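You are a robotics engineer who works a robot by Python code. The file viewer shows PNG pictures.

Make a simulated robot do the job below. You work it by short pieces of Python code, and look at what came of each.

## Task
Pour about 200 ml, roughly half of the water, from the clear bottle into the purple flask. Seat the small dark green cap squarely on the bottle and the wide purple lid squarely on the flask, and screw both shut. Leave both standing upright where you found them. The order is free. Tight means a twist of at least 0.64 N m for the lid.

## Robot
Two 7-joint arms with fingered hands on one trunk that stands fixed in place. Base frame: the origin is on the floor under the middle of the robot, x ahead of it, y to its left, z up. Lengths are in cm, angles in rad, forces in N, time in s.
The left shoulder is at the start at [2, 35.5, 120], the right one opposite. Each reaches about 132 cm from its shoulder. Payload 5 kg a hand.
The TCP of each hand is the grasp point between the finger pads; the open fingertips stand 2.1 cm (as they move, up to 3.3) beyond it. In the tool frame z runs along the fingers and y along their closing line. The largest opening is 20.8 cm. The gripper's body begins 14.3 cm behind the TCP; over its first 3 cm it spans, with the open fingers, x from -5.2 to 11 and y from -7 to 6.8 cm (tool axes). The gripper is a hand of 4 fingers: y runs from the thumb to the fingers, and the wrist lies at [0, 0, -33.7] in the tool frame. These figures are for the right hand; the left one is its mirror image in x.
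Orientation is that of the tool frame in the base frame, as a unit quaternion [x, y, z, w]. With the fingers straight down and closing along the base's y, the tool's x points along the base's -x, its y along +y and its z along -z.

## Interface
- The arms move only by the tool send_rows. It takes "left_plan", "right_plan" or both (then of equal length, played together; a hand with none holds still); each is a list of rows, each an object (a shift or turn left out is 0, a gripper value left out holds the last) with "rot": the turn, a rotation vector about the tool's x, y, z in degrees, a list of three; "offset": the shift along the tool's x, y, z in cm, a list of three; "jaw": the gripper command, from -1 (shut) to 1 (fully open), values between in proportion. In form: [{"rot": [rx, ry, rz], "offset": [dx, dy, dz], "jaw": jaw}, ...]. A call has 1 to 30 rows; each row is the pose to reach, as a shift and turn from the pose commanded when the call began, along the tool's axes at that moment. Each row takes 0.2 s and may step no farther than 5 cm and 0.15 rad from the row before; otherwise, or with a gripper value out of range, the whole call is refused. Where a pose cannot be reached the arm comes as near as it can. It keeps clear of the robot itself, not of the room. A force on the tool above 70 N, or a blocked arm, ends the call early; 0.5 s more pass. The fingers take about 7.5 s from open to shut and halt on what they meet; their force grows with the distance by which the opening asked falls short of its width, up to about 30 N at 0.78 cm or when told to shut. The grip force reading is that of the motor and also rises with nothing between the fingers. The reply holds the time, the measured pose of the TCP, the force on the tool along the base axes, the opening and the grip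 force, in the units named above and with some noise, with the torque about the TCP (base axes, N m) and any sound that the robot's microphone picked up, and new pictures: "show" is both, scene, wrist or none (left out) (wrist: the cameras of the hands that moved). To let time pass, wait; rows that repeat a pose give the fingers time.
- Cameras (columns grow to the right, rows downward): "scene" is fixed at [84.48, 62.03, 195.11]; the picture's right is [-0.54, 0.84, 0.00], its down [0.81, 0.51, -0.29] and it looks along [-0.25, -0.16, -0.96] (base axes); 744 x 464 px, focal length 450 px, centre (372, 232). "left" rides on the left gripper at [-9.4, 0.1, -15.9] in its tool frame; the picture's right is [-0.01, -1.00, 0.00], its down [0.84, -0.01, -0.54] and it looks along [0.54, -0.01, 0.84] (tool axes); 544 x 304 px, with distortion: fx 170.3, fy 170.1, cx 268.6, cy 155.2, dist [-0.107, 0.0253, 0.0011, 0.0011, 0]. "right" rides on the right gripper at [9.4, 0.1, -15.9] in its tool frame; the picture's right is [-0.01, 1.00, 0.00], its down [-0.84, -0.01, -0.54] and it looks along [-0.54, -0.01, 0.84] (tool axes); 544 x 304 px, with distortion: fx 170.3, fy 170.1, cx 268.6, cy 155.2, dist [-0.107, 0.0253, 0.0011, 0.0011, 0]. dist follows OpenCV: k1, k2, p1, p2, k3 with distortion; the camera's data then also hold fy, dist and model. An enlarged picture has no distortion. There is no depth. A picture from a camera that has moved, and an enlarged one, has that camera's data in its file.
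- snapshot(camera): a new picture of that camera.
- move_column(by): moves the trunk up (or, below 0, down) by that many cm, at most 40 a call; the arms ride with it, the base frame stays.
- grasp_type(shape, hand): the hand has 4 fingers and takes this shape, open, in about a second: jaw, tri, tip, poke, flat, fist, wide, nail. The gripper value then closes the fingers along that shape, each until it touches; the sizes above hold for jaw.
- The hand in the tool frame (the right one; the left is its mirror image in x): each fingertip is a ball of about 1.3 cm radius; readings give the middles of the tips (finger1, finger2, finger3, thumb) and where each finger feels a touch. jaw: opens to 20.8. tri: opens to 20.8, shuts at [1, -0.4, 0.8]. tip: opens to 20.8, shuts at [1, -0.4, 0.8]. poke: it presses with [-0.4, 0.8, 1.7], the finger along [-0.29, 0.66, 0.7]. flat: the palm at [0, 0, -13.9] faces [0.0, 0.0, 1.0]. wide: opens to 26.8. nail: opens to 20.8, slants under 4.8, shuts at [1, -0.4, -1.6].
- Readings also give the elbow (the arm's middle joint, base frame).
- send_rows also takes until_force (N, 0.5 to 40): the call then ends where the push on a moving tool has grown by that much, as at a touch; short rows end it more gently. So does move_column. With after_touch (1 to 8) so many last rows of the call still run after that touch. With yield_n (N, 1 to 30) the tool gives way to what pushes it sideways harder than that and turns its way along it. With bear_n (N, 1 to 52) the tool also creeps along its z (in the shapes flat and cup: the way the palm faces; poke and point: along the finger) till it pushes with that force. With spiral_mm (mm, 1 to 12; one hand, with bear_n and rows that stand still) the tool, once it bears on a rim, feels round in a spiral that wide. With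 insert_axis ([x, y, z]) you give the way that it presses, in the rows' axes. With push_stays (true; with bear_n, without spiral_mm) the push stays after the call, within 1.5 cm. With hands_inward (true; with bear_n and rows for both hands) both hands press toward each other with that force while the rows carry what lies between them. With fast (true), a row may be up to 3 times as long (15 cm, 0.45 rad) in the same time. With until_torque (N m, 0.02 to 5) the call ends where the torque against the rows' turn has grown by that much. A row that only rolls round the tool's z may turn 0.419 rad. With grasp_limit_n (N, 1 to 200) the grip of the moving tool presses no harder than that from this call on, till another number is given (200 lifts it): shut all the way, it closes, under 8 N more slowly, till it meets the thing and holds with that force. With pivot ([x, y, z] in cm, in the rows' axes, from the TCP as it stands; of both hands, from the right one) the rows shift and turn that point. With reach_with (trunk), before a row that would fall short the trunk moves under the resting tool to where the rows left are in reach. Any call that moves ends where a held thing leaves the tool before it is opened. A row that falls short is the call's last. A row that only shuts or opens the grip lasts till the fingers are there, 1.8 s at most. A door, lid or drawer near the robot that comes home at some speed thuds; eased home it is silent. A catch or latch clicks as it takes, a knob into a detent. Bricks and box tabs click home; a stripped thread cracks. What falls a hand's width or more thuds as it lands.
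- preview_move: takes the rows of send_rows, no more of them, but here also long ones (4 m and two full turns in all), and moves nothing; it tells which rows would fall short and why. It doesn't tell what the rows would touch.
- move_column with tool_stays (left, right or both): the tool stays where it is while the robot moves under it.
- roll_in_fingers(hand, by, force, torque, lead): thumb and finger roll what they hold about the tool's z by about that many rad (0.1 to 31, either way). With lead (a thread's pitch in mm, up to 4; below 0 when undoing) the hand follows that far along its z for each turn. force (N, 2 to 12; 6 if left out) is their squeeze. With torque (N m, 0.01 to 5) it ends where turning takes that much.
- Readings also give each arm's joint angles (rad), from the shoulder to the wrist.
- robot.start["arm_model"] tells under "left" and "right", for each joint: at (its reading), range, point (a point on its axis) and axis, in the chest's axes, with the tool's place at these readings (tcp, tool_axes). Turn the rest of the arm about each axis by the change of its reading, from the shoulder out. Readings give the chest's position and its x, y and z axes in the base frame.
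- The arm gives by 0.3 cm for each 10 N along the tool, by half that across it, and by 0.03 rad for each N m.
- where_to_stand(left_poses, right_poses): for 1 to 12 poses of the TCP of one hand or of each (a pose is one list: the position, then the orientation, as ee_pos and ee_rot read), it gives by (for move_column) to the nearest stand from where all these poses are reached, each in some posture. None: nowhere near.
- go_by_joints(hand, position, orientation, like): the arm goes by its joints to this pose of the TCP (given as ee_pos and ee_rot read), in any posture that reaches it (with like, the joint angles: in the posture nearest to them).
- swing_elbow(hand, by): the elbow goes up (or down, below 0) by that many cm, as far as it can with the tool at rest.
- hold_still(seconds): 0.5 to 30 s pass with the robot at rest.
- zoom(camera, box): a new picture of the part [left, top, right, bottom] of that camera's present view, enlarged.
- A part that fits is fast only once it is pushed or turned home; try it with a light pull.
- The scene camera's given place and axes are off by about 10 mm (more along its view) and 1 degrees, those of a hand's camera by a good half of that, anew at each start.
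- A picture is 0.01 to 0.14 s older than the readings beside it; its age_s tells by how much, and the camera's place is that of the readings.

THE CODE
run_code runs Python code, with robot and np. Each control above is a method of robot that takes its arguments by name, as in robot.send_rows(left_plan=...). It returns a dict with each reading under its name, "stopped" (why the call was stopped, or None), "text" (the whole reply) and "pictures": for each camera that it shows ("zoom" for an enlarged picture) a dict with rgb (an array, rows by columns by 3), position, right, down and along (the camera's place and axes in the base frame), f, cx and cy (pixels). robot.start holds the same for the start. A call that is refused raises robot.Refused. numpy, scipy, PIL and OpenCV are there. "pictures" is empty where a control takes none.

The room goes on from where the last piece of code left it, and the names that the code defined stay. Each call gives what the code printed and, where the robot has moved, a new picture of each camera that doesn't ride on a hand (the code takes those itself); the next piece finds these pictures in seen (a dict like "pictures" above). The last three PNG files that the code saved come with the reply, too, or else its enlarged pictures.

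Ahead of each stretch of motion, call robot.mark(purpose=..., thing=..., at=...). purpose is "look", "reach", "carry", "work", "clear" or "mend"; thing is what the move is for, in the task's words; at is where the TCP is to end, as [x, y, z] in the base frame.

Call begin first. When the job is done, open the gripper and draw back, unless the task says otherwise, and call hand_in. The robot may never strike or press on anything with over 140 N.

Request:
begin()

```text
The code runs in /workdir/runs/start0.
time: 0.0
left_ee_pos: [31.56, 59.58, 123.17]
left_ee_rot: [-0.375, 0.927, -0.001, 0.0]
left_wrist_force: [0.7, 0.1, 1.1]
left_torque: [-0.01, 0.0, 0.0]
left_opening: 20.78
left_gripper_force: 0.0
left_shape: jaw
left_fingertips: [[-2.89, 11.72, 0.87], [2.85, 11.66, 0.74], [2.89, -11.73, 0.85], [-2.85, -11.69, 0.81]]
left_joint angles: [0.574, 2.25, -0.079, 2.154, -0.773, 1.688, -0.401]
left_elbow: [-12.12, 75.41, 148.72]
right_ee_pos: [44.89, 12.89, 121.43]
right_ee_rot: [-0.373, 0.928, 0.0, 0.0]
right_wrist_force: [0.5, -0.2, -0.6]
right_torque: [-0.01, 0.0, 0.03]
right_opening: 20.8
right_gripper_force: 0.1
right_shape: jaw
right_fingertips: [[2.97, 11.67, 0.88], [-2.9, 11.54, 0.97], [-2.93, -11.58, 0.88], [2.9, -11.71, 0.84]]
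right_joint angles: [2.187, 0.042, -1.494, 1.602, -0.951, 1.641, 2.412]
right_elbow: [43.77, -33.92, 149.73]
trunk travel left (down, up): [-57.8, 4.3]
chest position: [0.15, -0.01, 120.04]
chest axes: [[1.0, 0.0, -0.0007], [0.0, 1.0, 0.0], [0.0007, 0.0, 1.0]]
at 0 s; pictures: scene
```

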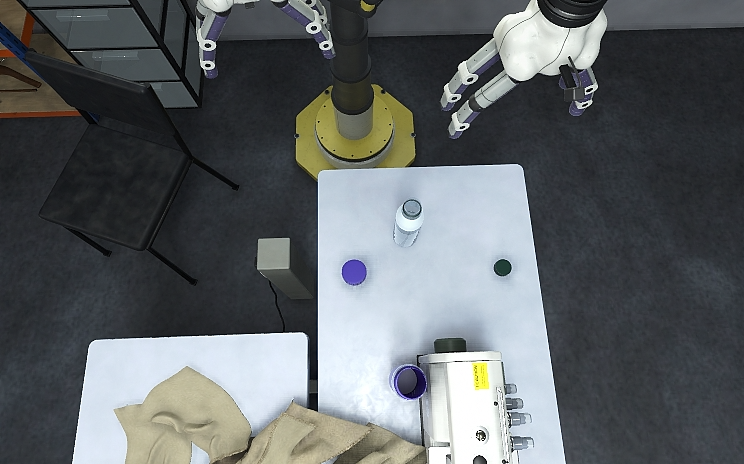

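```python
import json
from PIL import Image
s=robot.start
for k,v in s.items():
    if k!='pictures' and k!='text': print(k, v)
for c,p in s['pictures'].items():
    print(c,{k:v for k,v in p.items() if k!='rgb'})
def save(p,name): Image.fromarray(np.asarray(p['rgb']).astype(np.uint8)).save(name)
z1=robot.zoom(camera='scene',box=[310,150,570,464]); 
print({k:v for k,v in z1['pictures']['zoom'].items() if k!='rgb'}, z1['pictures']['zoom']['rgb'].shape)
save(z1['pictures']['zoom'],'z1.png')
l=robot.snapshot(camera='left'); r=robot.snapshot(camera='right')
save(l['pictures']['left'],'l.png'); save(r['pictures']['right'],'r.png')
print({k:v for k,v in l['pictures']['left'].items() if k!='rgb'})
print({k:v for k,v in r['pictures']['right'].items() if k!='rgb'})
```

```text
stopped None
time 0.0
left_ee_pos [31.56, 59.58, 123.17]
left_ee_rot [-0.375, 0.927, -0.001, 0.0]
left_wrist_force [0.7, 0.1, 1.1]
left_torque [-0.01, 0.0, 0.0]
left_opening 20.78
left_gripper_force 0.0
left_shape jaw
left_fingertips [[-2.89, 11.72, 0.87], [2.85, 11.66, 0.74], [2.89, -11.73, 0.85], [-2.85, -11.69, 0.81]]
left_joint angles [0.574, 2.25, -0.079, 2.154, -0.773, 1.688, -0.401]
left_elbow [-12.12, 75.41, 148.72]
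right_ee_pos [44.89, 12.89, 121.43]
right_ee_rot [-0.373, 0.928, 0.0, 0.0]
right_wrist_force [0.5, -0.2, -0.6]
right_torque [-0.01, 0.0, 0.03]
right_opening 20.8
right_gripper_force 0.1
right_shape jaw
right_fingertips [[2.97, 11.67, 0.88], [-2.9, 11.54, 0.97], [-2.93, -11.58, 0.88], [2.9, -11.71, 0.84]]
right_joint angles [2.187, 0.042, -1.494, 1.602, -0.951, 1.641, 2.412]
right_elbow [43.77, -33.92, 149.73]
trunk travel left (down, up) [-57.8, 4.3]
chest position [0.15, -0.01, 120.04]
chest axes [[1.0, 0.0, -0.0007], [0.0, 1.0, 0.0], [0.0007, 0.0, 1.0]]
arm_model {'left': {'at': [0.57334, 2.24938, -0.07784, 2.15443, -0.77388, 1.68721, -0.4009], 'range': [[-1.15192, 2.96706], [-0.40143, 2.56563], [-2.56563, 2.56563], [0.03491, 2.51327], [-2.86234, 2.86234], [-2.00713, 2.00713], [-3.00197, 3.00197]], 'point': [[2.0, 26.86, 0.0], [2.0, 35.53, 0.0], [-3.2, 47.43, 8.06], [-12.12, 75.39, 28.69], [2.37, 72.06, 33.11], [31.6, 59.64, 36.89], [31.61, 59.63, 31.39]], 'axis': [[0.0, -1.0, 0.0], [0.8401, 0.0, 0.5425], [0.3405, -0.7785, -0.5273], [0.3557, 0.6258, -0.6942], [-0.9139, 0.3883, -0.1183], [0.3911, 0.9204, -0.0002], [-0.0019, 0.0011, 1.0]], 'slides': [False, False, False, False, False, False, False], 'tcp': [31.67, 59.6, 3.18], 'tool_axes': [[-0.7193, -0.6947, -0.0006], [-0.6947, 0.7193, -0.0021], [0.0019, -0.0011, -1.0]]}, 'right': {'at': [2.1869, 0.04206, -1.49348, 1.60151, -0.9512, 1.64096, 2.41135], 'range': [[-1.15192, 2.96706], [-0.40143, 2.56563], [-2.56563, 2.56563], [0.03491, 2.51327], [-2.86234, 2.86234], [-2.00713, 2.00713], [-3.00197, 3.00197]], 'point': [[2.0, -26.86, 0.0], [2.0, -35.53, 0.0], [14.47, -36.17, 8.83], [43.52, -33.97, 29.75], [46.01, -19.01, 32.95], [44.88, 12.88, 35.17], [44.88, 12.88, 29.67]], 'axis': [[0.0, -1.0, 0.0], [0.5778, 0.0, -0.8161],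 [0.8154, -0.0421, 0.5773], [-0.5788, -0.0772, 0.8118], [-0.0355, 0.9969, 0.0696], [-0.9994, -0.0355, -0.0005], [0.0006, -0.0005, -1.0]], 'slides': [False, False, False, False, False, False, False], 'tcp': [44.9, 12.87, 1.46], 'tool_axes': [[-0.7208, -0.6931, -0.0001], [-0.6931, 0.7208, -0.0007], [0.0006, -0.0005, -1.0]]}}
scene {'position': array([ 84.48,  62.03, 195.11]), 'right': array([-0.5362,  0.8441,  0.    ]), 'down': array([ 0.807 ,  0.5126, -0.2933]), 'along': array([-0.2476, -0.1573, -0.956 ]), 'f': 449.5, 'cx': 372.0, 'cy': 232.0, 'age_s': 0.024}
right {'position': array([ 38.08,   6.21, 137.34]), 'right': array([-0.6829,  0.7304, -0.0012]), 'down': array([0.6152, 0.5761, 0.5382]), 'along': array([ 0.3938,  0.3668, -0.8429]), 'f': 170.3, 'cx': 268.6, 'cy': 155.2, 'fy': 170.1, 'dist': array([-0.107 ,  0.0253,  0.0011,  0.0011,  0.    ]), 'model': 'radial', 'age_s': 0.05}
left {'position': array([ 38.35,  66.3 , 139.17]), 'right': array([ 0.7047, -0.7095,  0.003 ]), 'down': array([-0.599 , -0.5927,  0.5384]), 'along': array([-0.3802, -0.3812, -0.8427]), 'f': 170.3, 'cx': 268.6, 'cy': 155.2, 'fy': 170.1, 'dist': array([-0.107 ,  0.0253,  0.0011,  0.0011,  0.    ]), 'model': 'radial', 'age_s': 0.037}
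{'position': array([ 84.48,  62.03, 195.11]), 'right': array([-0.5362,  0.8441,  0.    ]), 'down': array([ 0.807 ,  0.5126, -0.2933]), 'along': array([-0.2476, -0.1573, -0.956 ]), 'f': 664.3, 'cx': 271.5, 'cy': 121.2, 'age_s': 0.024} (464, 744, 3)
{'position': array([ 38.35,  66.3 , 139.17]), 'right': array([ 0.7047, -0.7095,  0.003 ]), 'down': array([-0.599 , -0.5927,  0.5384]), 'along': array([-0.3802, -0.3812, -0.8427]), 'f': 170.3, 'cx': 268.6, 'cy': 155.2, 'fy': 170.1, 'dist': array([-0.107 ,  0.0253,  0.0011,  0.0011,  0.    ]), 'model': 'radial', 'age_s': 0.037}
{'position': array([ 38.08,   6.21, 137.34]), 'right': array([-0.6829,  0.7304, -0.0012]), 'down': array([0.6152, 0.5761, 0.5382]), 'along': array([ 0.3938,  0.3668, -0.8429]), 'f': 170.3, 'cx': 268.6, 'cy': 155.2, 'fy': 170.1, 'dist': array([-0.107 ,  0.0253,  0.0011,  0.0011,  0.    ]), 'model': 'radial', 'age_s': 0.05}
at 0 s; pictures: z1.png, l.png, r.png
```

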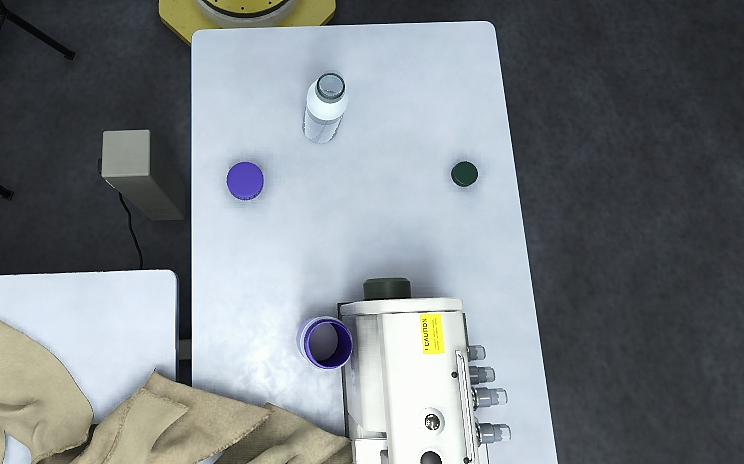

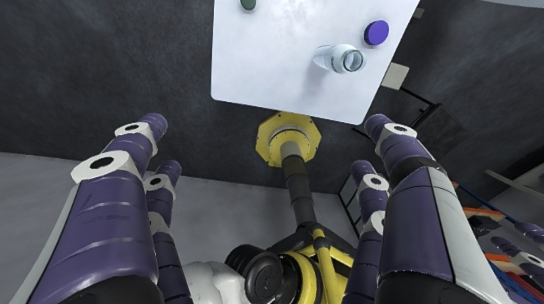

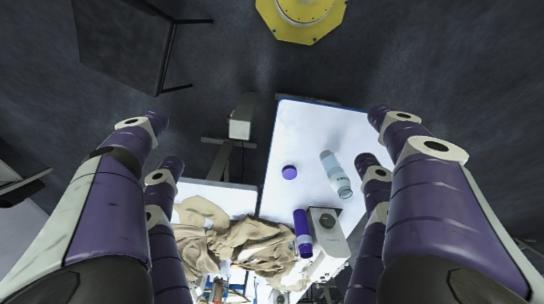

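```python
def zoom(cam,box,name=None):
    p=robot.zoom(camera=cam,box=[int(round(b)) for b in box])['pictures']['zoom']
    if name: save(p,name)
    return p
def info(p): return {k:v for k,v in p.items() if k!='rgb'}
zs_b=zoom('scene',[346,185,470,262],'a.png')
zs_f=zoom('scene',[346,343,470,420],'b.png')
zr=zoom('right',[255,140,385,270],'c.png')
for p in (zs_b,zs_f,zr): print(info(p),p['rgb'].shape)
```

```text
{'position': array([ 84.48,  62.03, 195.11]), 'right': array([-0.5362,  0.8441,  0.    ]), 'down': array([ 0.807 ,  0.5126, -0.2933]), 'along': array([-0.2476, -0.1573, -0.956 ]), 'f': 2697.3, 'cx': 156.0, 'cy': 283.0, 'age_s': 0.024} (464, 744, 3)
{'position': array([ 84.48,  62.03, 195.11]), 'right': array([-0.5362,  0.8441,  0.    ]), 'down': array([ 0.807 ,  0.5126, -0.2933]), 'along': array([-0.2476, -0.1573, -0.956 ]), 'f': 2697.3, 'cx': 156.0, 'cy': -665.0, 'age_s': 0.024} (464, 744, 3)
{'position': array([ 38.08,   6.21, 137.34]), 'right': array([-0.6829,  0.7304, -0.0012]), 'down': array([0.6152, 0.5761, 0.5382]), 'along': array([ 0.3938,  0.3668, -0.8429]), 'f': 370.2, 'cx': 149.7, 'cy': 34.9, 'age_s': 0.05} (307, 544, 3)
at 0 s; pictures: a.png, b.png, c.png
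```

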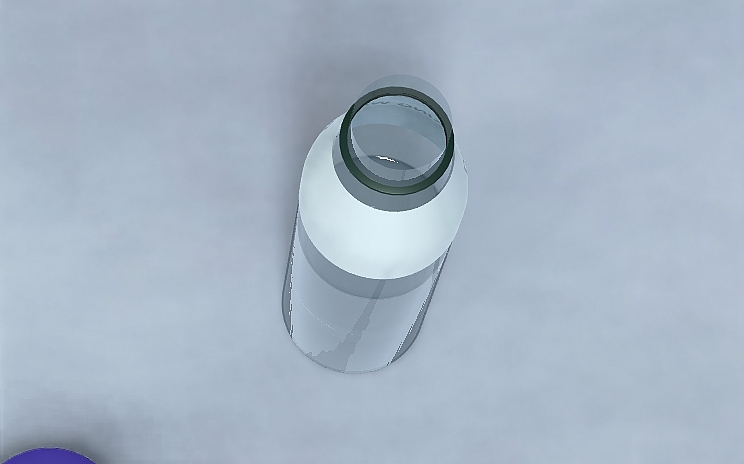

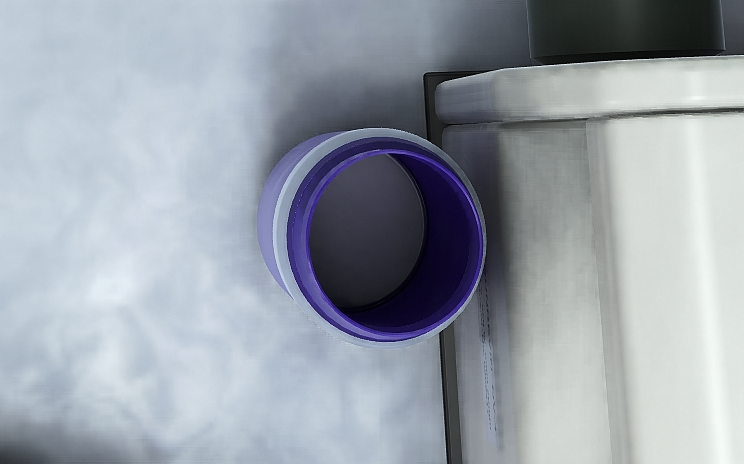

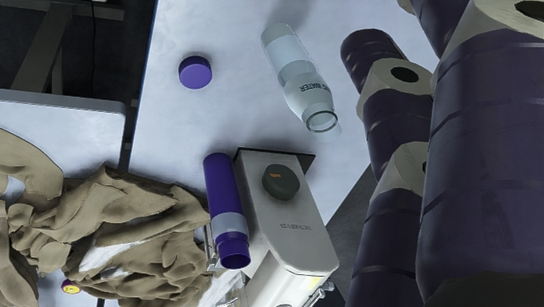

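```python
zr_f=zoom('right',[257,203,357,263],'a.png')
zr_b=zoom('right',[270,145,372,203],'b.png')
zl_b=zoom('left',[302,15,408,80],'c.png')
for p in (zr_f,zr_b,zl_b): print(info(p),p['rgb'].shape)
for n in 'abc':
    im=Image.open(n+'.png'); im.resize((im.width*2,im.height*2),Image.LANCZOS).save(n+'.png')
```

```text
{'position': array([ 38.08,   6.21, 137.34]), 'right': array([-0.6829,  0.7304, -0.0012]), 'down': array([0.6152, 0.5761, 0.5382]), 'along': array([ 0.3938,  0.3668, -0.8429]), 'f': 781.1, 'cx': 83.4, 'cy': -221.5, 'age_s': 0.05} (307, 544, 3)
{'position': array([ 38.08,   6.21, 137.34]), 'right': array([-0.6829,  0.7304, -0.0012]), 'down': array([0.6152, 0.5761, 0.5382]), 'along': array([ 0.3938,  0.3668, -0.8429]), 'f': 861.8, 'cx': -5.2, 'cy': 54.0, 'age_s': 0.05} (307, 544, 3)
{'position': array([ 38.35,  66.3 , 139.17]), 'right': array([ 0.7047, -0.7095,  0.003 ]), 'down': array([-0.599 , -0.5927,  0.5384]), 'along': array([-0.3802, -0.3812, -0.8427]), 'f': 649.0, 'cx': -90.7, 'cy': 601.7, 'age_s': 0.037} (307, 544, 3)
at 0 s; pictures: a.png, b.png, c.png
```

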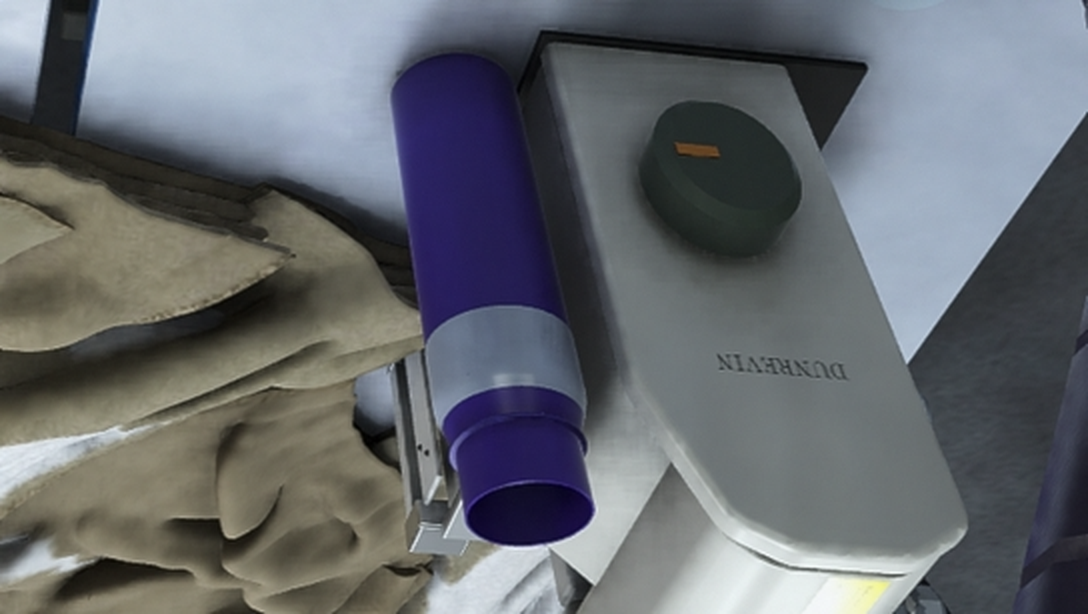

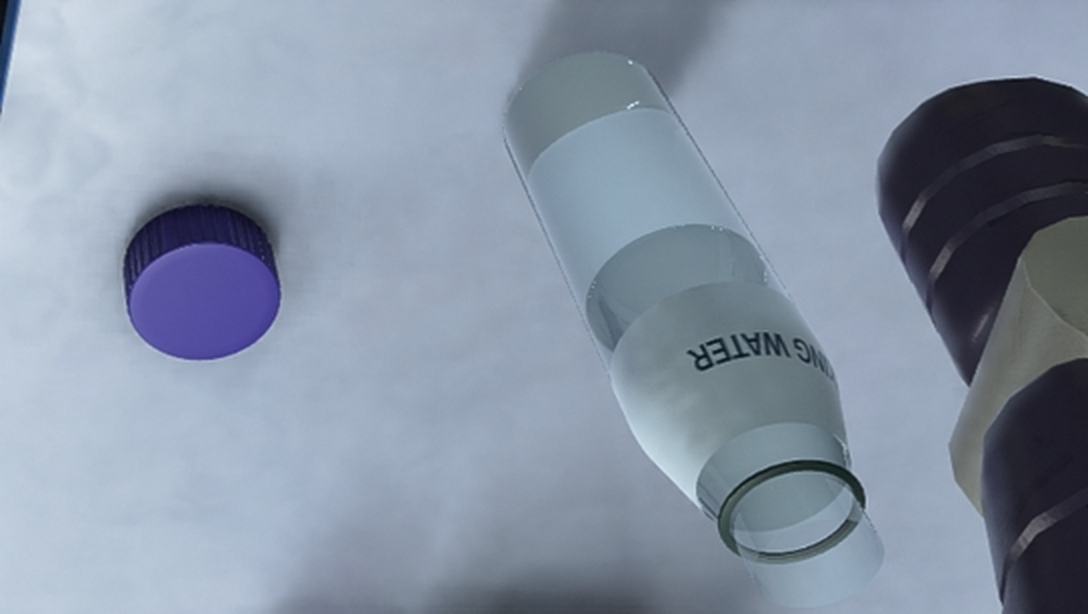

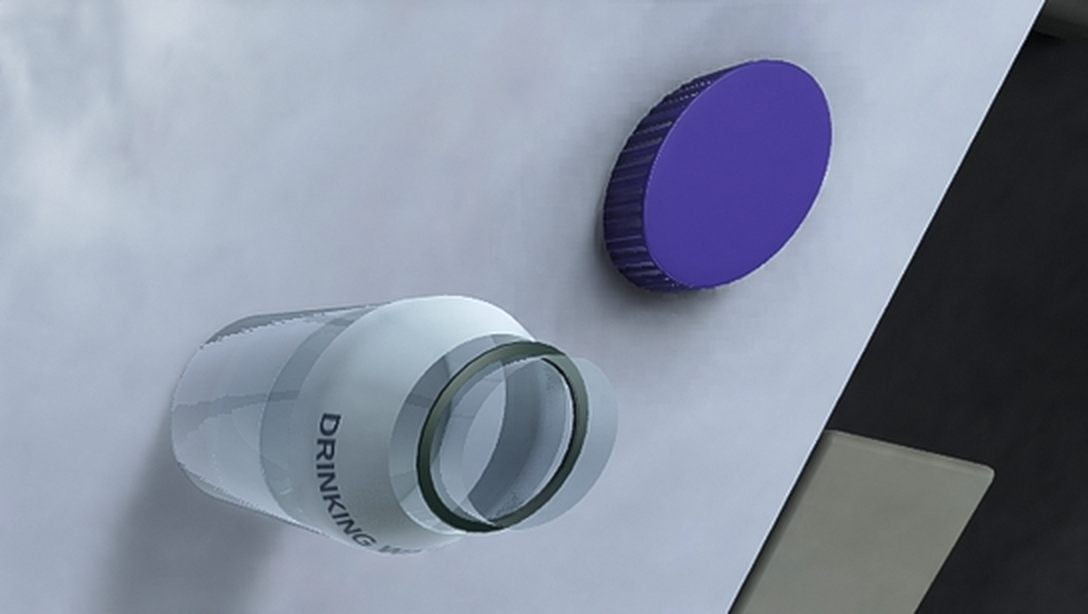

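```python
import cv2
from scipy.spatial.transform import Rotation as R
from scipy.optimize import least_squares
np.set_printoptions(precision=3,suppress=True,linewidth=150)
def camR(p):
    M=np.array([p['right'],p['down'],p['along']],float).T
    u,_,vt=np.linalg.svd(M); return u@vt
def ray(p,u,v):
    if 'dist' in p:
        K=np.array([[p['f'],0,p['cx']],[0,p['fy'],p['cy']],[0,0,1]])
        x,y=cv2.undistortPointsIter(np.array([[[u,v]]],float),K,np.array(p['dist'],float),None,None,(3,50,1e-8))[0,0]
    else: x,y=(u-p['cx'])/p['f'],(v-p['cy'])/p['f']
    d=camR(p)@np.array([x,y,1.]); return np.array(p['position'],float),d/np.linalg.norm(d)
def proj(p,X):
    X=np.atleast_2d(X); c=(X-p['position'])@camR(p)
    x,y=c[:,0]/c[:,2],c[:,1]/c[:,2]
    if 'dist' in p:
        k1,k2,p1,p2,k3=p['dist']; r2=x*x+y*y; s=1+k1*r2+k2*r2*r2
        x,y=x*s+2*p1*x*y+p2*(r2+2*x*x), y*s+p1*(r2+2*y*y)+2*p2*x*y
    return np.c_[p['f']*x+p['cx'],p.get('fy',p['f'])*y+p['cy']]
def tri(rays):
    A=np.zeros((3,3));b=np.zeros(3)
    for o,d in rays:
        M=np.eye(3)-np.outer(d,d);A+=M;b+=M@o
    X=np.linalg.solve(A,b)
    return X,[round(float(np.linalg.norm(np.cross(X-o,d))),2) for o,d in rays]
def onz(p,u,v,z):
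    o,d=ray(p,u,v); return o+d*(z-o[2])/d[2]
S0=s['pictures']['scene'];L0=l['pictures']['left'];R0=r['pictures']['right'];Z1=z1['pictures']['zoom']
print('ring',tri([ray(zs_b,397,140),ray(zr_b,792/2,512/2),ray(zl_b,502/2,437/2)]))
print('lid top',tri([ray(Z1,245,179),ray(zr_b,205/2,301/2),ray(zl_b,738/2,174/2)]))
print('flask rim',tri([ray(zs_f,395,243),ray(zr_f,529/2,513/2)]))
print('table corner1',tri([ray(Z1,193,30),ray(L0,362,126),ray(R0,278,98)]))
print('table corner2',tri([ray(Z1,493,20),ray(L0,210,99)]))
print('machine base',tri([ray(zs_f,424,73),ray(zr_f,541/2,32/2)]))
zs_c=zoom('scene',[441,229,565,306],'a.png')
zs_l=zoom('scene',[292,234,416,311],'b.png')
zl_c=zoom('left',[205,0,295,50],'c.png')
for p in (zs_c,zs_l,zl_c): print(info(p),p['rgb'].shape)
```

```text
ring (array([50.066, 51.516, 98.752]), [0.69, 0.14, 0.72])
lid top (array([66.397, 45.546, 78.632]), [0.96, 0.12, 1.04])
flask rim (array([ 82.279,  70.196, 100.301]), [0.12, 0.12])
table corner1 (array([46.618, 19.33 , 75.105]), [0.77, 0.63, 0.44])
table corner2 (array([11.98 , 69.401, 75.181]), [1.31, 1.31])
machine base (array([75.23 , 69.735, 77.034]), [0.15, 0.15])
{'position': array([ 84.48,  62.03, 195.11]), 'right': array([-0.536,  0.844,  0.   ]), 'down': array([ 0.807,  0.513, -0.293]), 'along': array([-0.248, -0.157, -0.956]), 'f': 2697.3, 'cx': -414.0, 'cy': 19.0, 'age_s': 0.024} (464, 744, 3)
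{'position': array([ 84.48,  62.03, 195.11]), 'right': array([-0.536,  0.844,  0.   ]), 'down': array([ 0.807,  0.513, -0.293]), 'along': array([-0.248, -0.157, -0.956]), 'f': 2697.3, 'cx': 480.0, 'cy': -11.0, 'age_s': 0.024} (464, 744, 3)
{'position': array([ 38.35,  66.3 , 139.17]), 'right': array([ 0.705, -0.71 ,  0.003]), 'down': array([-0.599, -0.593,  0.538]), 'along': array([-0.38 , -0.381, -0.843]), 'f': 847.6, 'cx': 376.0, 'cy': 855.5, 'age_s': 0.037} (307, 544, 3)
at 0 s; pictures: a.png, b.png, c.png
```

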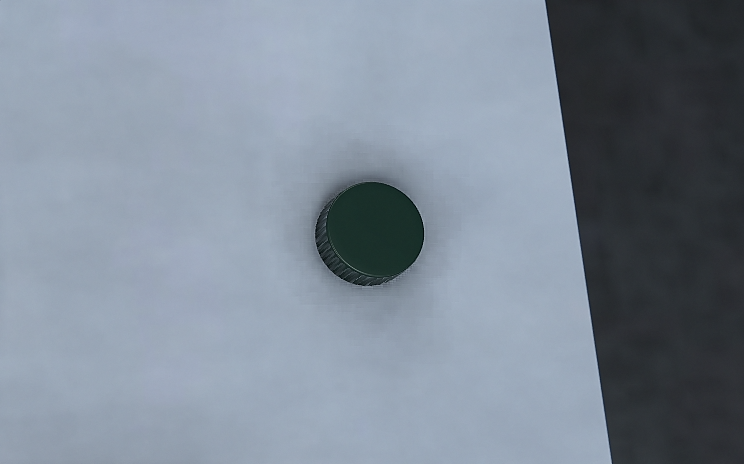

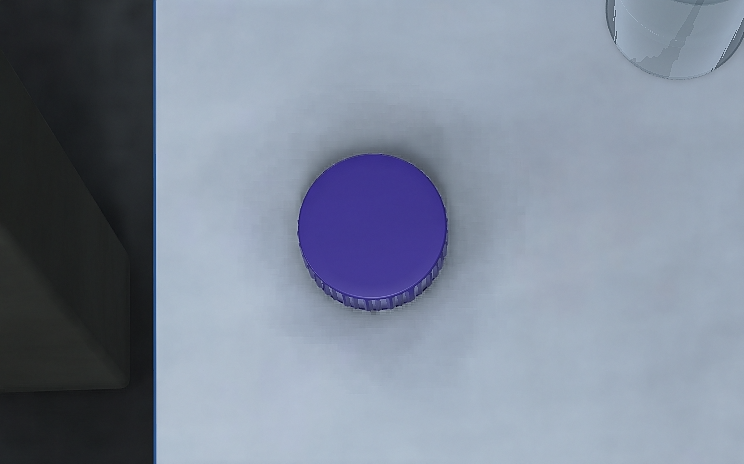

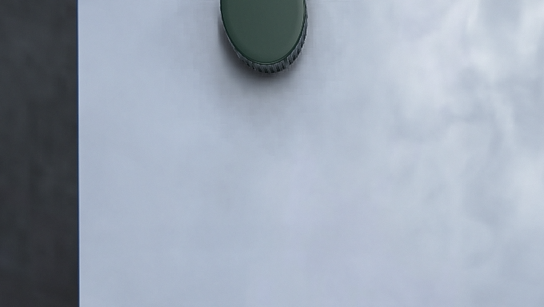

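```python
from PIL import ImageDraw
def Rq(q): return R.from_quat(q).as_matrix()
def tips(st,h): return np.array(st[h+'_ee_pos'])+np.array(st[h+'_fingertips'])@Rq(st[h+'_ee_rot']).T
zs_lh=zoom('scene',[425,20,615,145])
zs_rh=zoom('scene',[185,0,345,100])
zs_base=zoom('scene',[275,80,435,185])
def overlay(p,name,pts=(),lines=(),scale=1,col='red'):
    im=Image.fromarray(np.asarray(p['rgb']).astype(np.uint8))
    if scale!=1: im=im.resize((int(im.width*scale),int(im.height*scale)),Image.LANCZOS)
    d=ImageDraw.Draw(im)
    for X in pts:
        u,v=proj(p,X)[0]*scale; d.ellipse([u-2,v-2,u+2,v+2],outline=col)
    for L in lines:
        L=np.array(L)
        if ((L-p['position'])@np.array(p['along'])).min()<1: continue
        d.line([tuple(a) for a in proj(p,L)*scale],fill=col,width=1)
    im.save(name)
overlay(zs_lh,'a.png',tips(s,'left'),scale=1.5)
overlay(zs_rh,'b.png',tips(s,'right'),scale=1.5)
overlay(zs_base,'c.png',[[0,0,0]],[[[0,0,0],[0,0,60]]],scale=1.5)
```

```text
at 0 s; pictures: a.png, b.png, c.png
```

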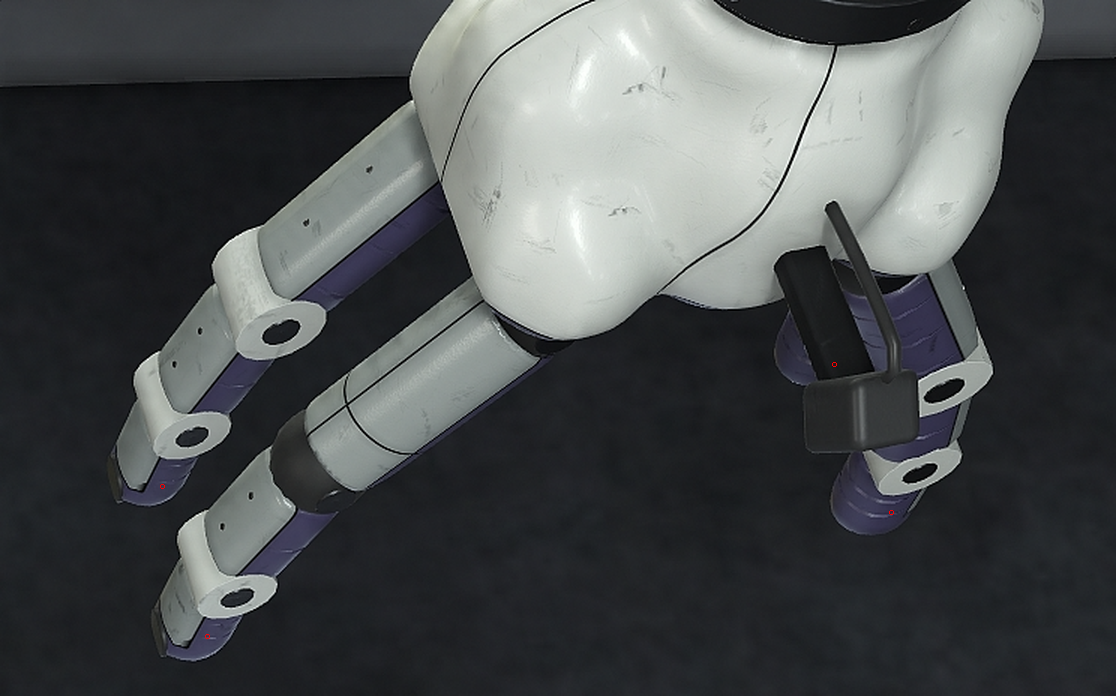

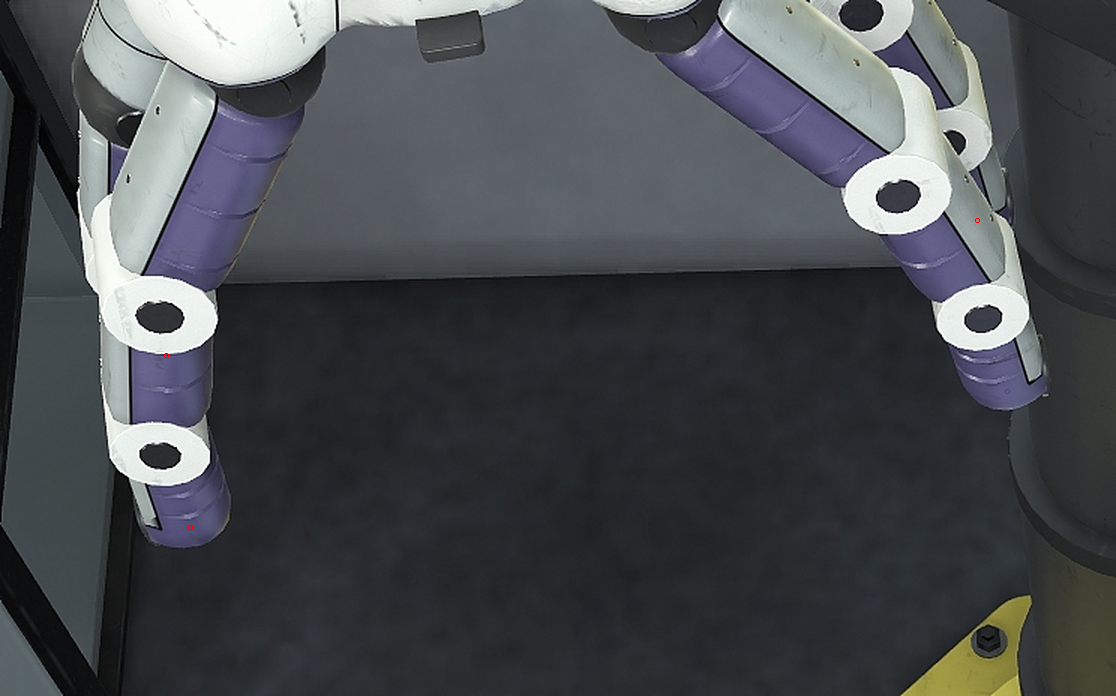

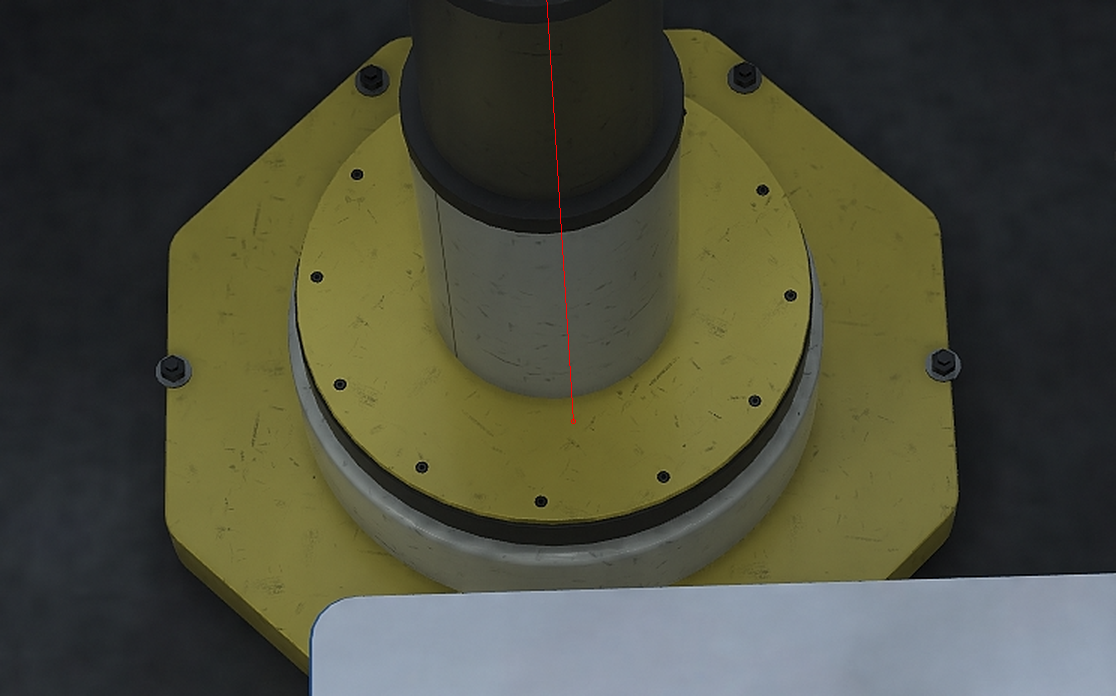

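```python
zl_base=zoom('left',[235,105,345,170])
zr_base=zoom('right',[250,0,355,55])
overlay(zl_base,'a.png',[[0,0,0]],[[[0,0,0],[0,0,60]]],scale=2)
overlay(zr_base,'b.png',[[0,0,0]],[[[0,0,0],[0,0,30]]],scale=2)
zl_all=zoom('left',[100,90,440,290])
overlay(zl_all,'c.png',tips(s,'left'),scale=2)
```

```text
at 0 s; pictures: a.png, b.png, c.png
```

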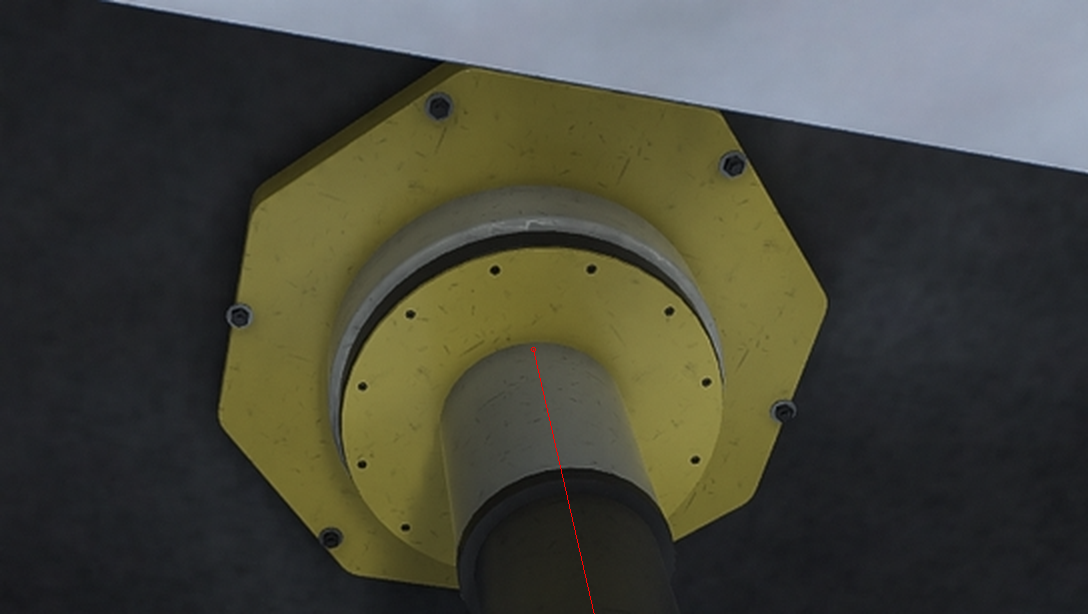

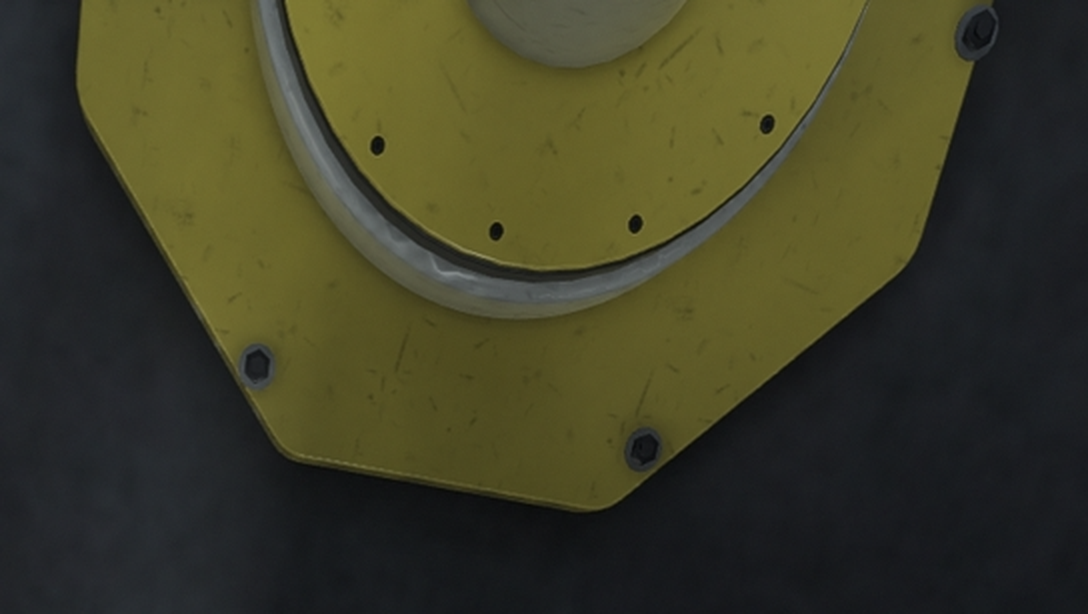

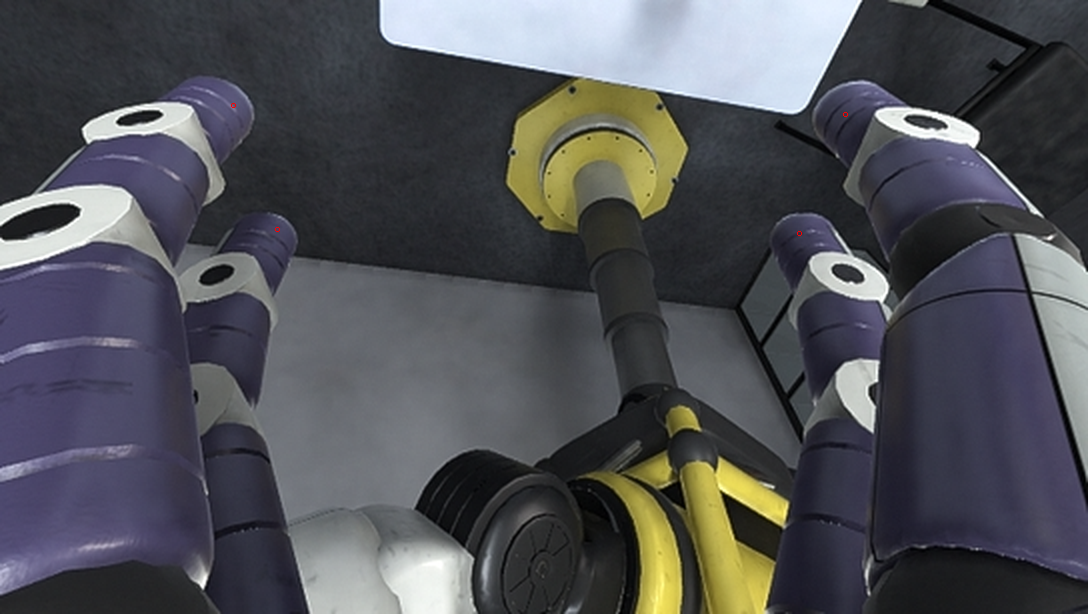

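```python
zl_t=zoom('left',[195,0,425,135]); zr_t=zoom('right',[200,85,420,225]); zs_t=zoom('scene',[300,150,560,312])
overlay(zl_t,'a.png',scale=2);overlay(zr_t,'b.png',scale=2);overlay(zs_t,'c.png',scale=1.5)
```

```text
at 0 s; pictures: a.png, b.png, c.png
```

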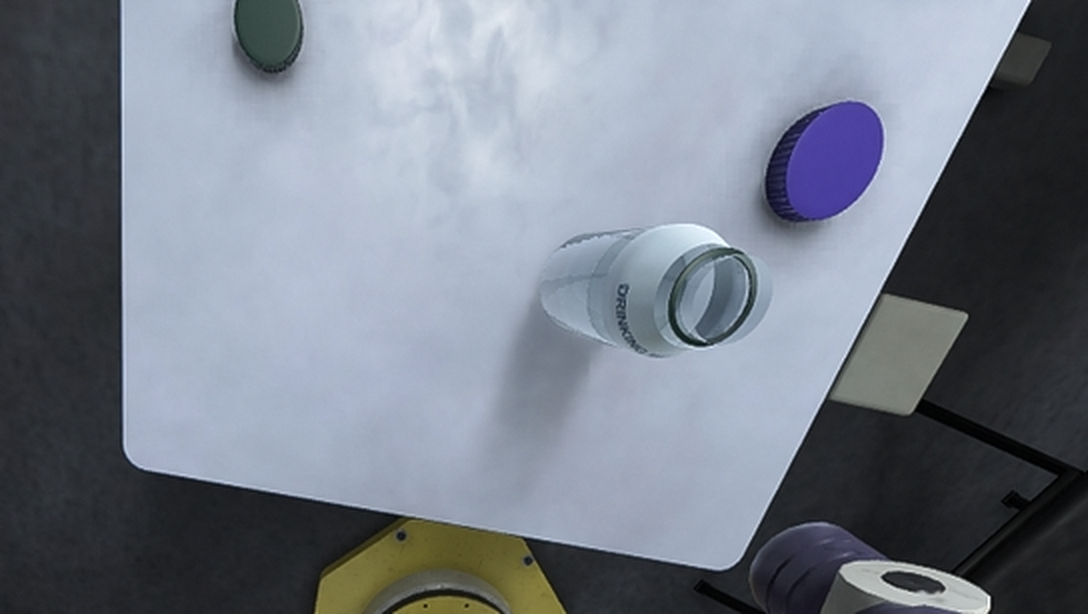

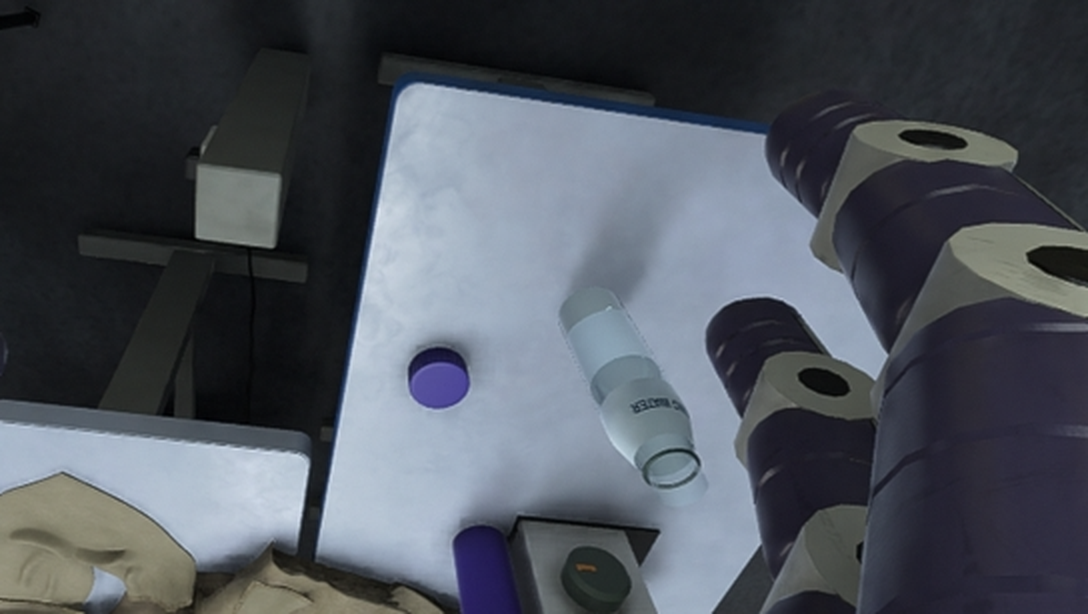

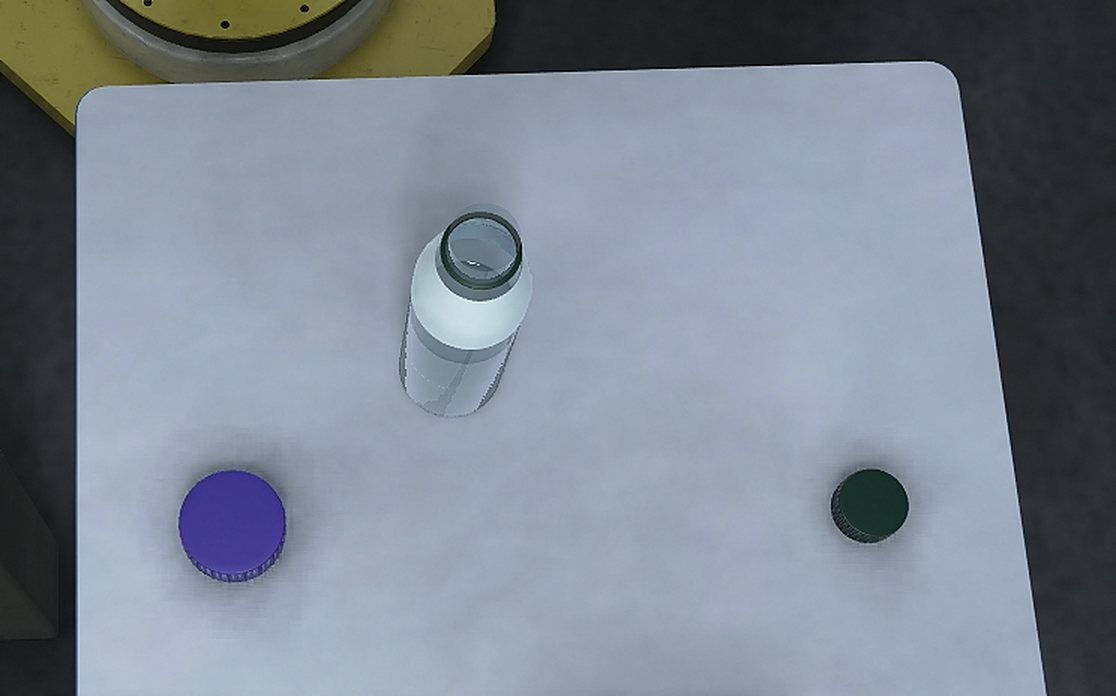

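```python
from scipy.ndimage import map_coordinates, gaussian_filter
P={}; PRI={}; OBS=[]
def addp(n,v,sig=None):
    P[n]=np.array(v,float).reshape(-1)
    if sig is not None: PRI[n]=(P[n].copy(),np.ones_like(P[n])*np.array(sig,float))
addp('scene',np.zeros(6),[1,1,1.5,.017,.017,.017])
addp('left',np.zeros(6),[.4,.4,.5,.009,.009,.009]); addp('right',np.zeros(6),[.4,.4,.5,.009,.009,.009])
def corr(p,cam,PP=None):
    PP=PP or P; c=PP[cam]
    if '_R' not in p: p['_R']=camR(p)
    M=p['_R']; M2=M@cv2.Rodrigues(c[3:].copy())[0]
    q={k:v for k,v in p.items() if k!='_R'}; q['position']=p['position']+M@c[:3]; q['right'],q['down'],q['along']=M2.T
    return q
def rays(p,uv):
    uv=np.atleast_2d(np.array(uv,float))
    if 'dist' in p:
        K=np.array([[p['f'],0,p['cx']],[0,p['fy'],p['cy']],[0,0,1]])
        xy=cv2.undistortPointsIter(uv[:,None,:].copy(),K,np.array(p['dist'],float),None,None,(3,50,1e-8))[:,0]
    else: xy=(uv-[p['cx'],p['cy']])/p['f']
    d=np.c_[xy,np.ones(len(xy))]@camR(p).T
    return np.array(p['position']),d/np.linalg.norm(d,axis=1)[:,None]
def planez(p,uv,z):
    o,d=rays(p,uv); return o+d*((z-o[2])/d[:,2])[:,None]
def circ(x,y,z,r,n=73,a0=0,a1=2*np.pi):
    a=np.linspace(a0,a1,n); return np.c_[x+r*np.cos(a),y+r*np.sin(a),np.full(n,z)]
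def polydist(poly,uv):
    a=poly[:-1];b=poly[1:];e=b-a
    w=uv[:,None,:]-a[None]; t=np.clip((w*e).sum(2)/(e*e).sum(1),0,1)
    dv=w-t[...,None]*e; d=np.linalg.norm(dv,axis=2); i=d.argmin(1); k=np.arange(len(uv))
    sg=np.sign(e[i,0]*w[k,i,1]-e[i,1]*w[k,i,0]); return d[k,i]*sg
def obs_curve(name,p,cam,uv,fn,sig):
    uv=np.array(uv,float)
    OBS.append((name,lambda PP:polydist(proj(corr(p,cam,PP),fn(PP)),uv)/sig))
def obs_pts(name,p,cam,uv,fn,sig):
    uv=np.array(uv,float)
    OBS.append((name,lambda PP:((proj(corr(p,cam,PP),fn(PP))-uv)/sig).ravel()))
def solve(free=None,verbose=True):
    keys=free or list(P); sz=[len(P[k]) for k in keys]; ix=np.cumsum([0]+sz)
    def un(x):
        PP=dict(P)
        for i,k in enumerate(keys): PP[k]=x[ix[i]:ix[i+1]]
        return PP
    def f(x):
        PP=un(x); return np.concatenate([o(PP) for _,o in OBS]+[(PP[k]-PRI[k][0])/PRI[k][1] for k in keys if k in PRI])
    res=least_squares(f,np.concatenate([P[k] for k in keys]),loss='soft_l1',f_scale=2,x_scale='jac',max_nfev=60)
    P.update(un(res.x)); sd=np.sqrt(np.diag(np.linalg.pinv(res.jac.T@res.jac)))
    if verbose:
        for i,k in enumerate(keys): print(k,np.round(P[k],4),'+-',sd[ix[i]:ix[i+1]])
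        print([(n,round(float(np.sqrt(np.mean(o(P)**2))),2)) for n,o in OBS])
small={'scene':(zs_base,np.array([(357,174),(317,277),(340,384),(422,467),(541,501),(663,477),(755,400),(790,296),(762,190)])/1.5),
'left':(zl_base,np.array([(405,527),(362,464),(362,386),(410,314),(495,270),(591,269),(669,311),(706,382),(695,460)])/2),
'right':(zr_base,np.array([(377,145),(496,231),(635,224),(767,124)])/2)}
big={'scene':(zs_base,np.array([(372,81),(744,78),(173,371),(942,366)])/1.5),'left':(zl_base,np.array([(439,106),(733,164),(783,411),(239,315),(331,538)])/2),'right':(zr_base,np.array([(257,367),(643,450),(977,33)])/2)}
for nm,D,z in (('small',small,17),('big',big,4)):
  for c,(p,uv) in D.items():
    X=planez(p,uv,z); print(nm,c,np.degrees(np.arctan2(X[:,1],X[:,0])).round(0),np.hypot(X[:,0],X[:,1]).round(1))
```

```text
small scene [-92. -63. -35.  -5.  27.  59.  92. 124. 155.] [17.4 16.9 16.3 15.6 15.  14.8 14.8 15.1 15.8]
small left [171. 144. 118.  92.  65.  38.   9. -22. -56.] [16.6 17.7 18.4 18.4 17.9 16.9 15.7 14.4 13.5]
small right [-4. 27. 59. 92.] [15.8 15.2 14.8 14.8]
big scene [-117. -173.  -61.  127.] [30.  29.  28.7 26.6]
big left [ 67.   7. -56. 123. 180.] [28.7 26.8 25.3 29.8 28.8]
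big right [  1.  64. 126.] [26.9 26.2 27.2]
at 0 s; pictures: none, as the robot has not moved
```

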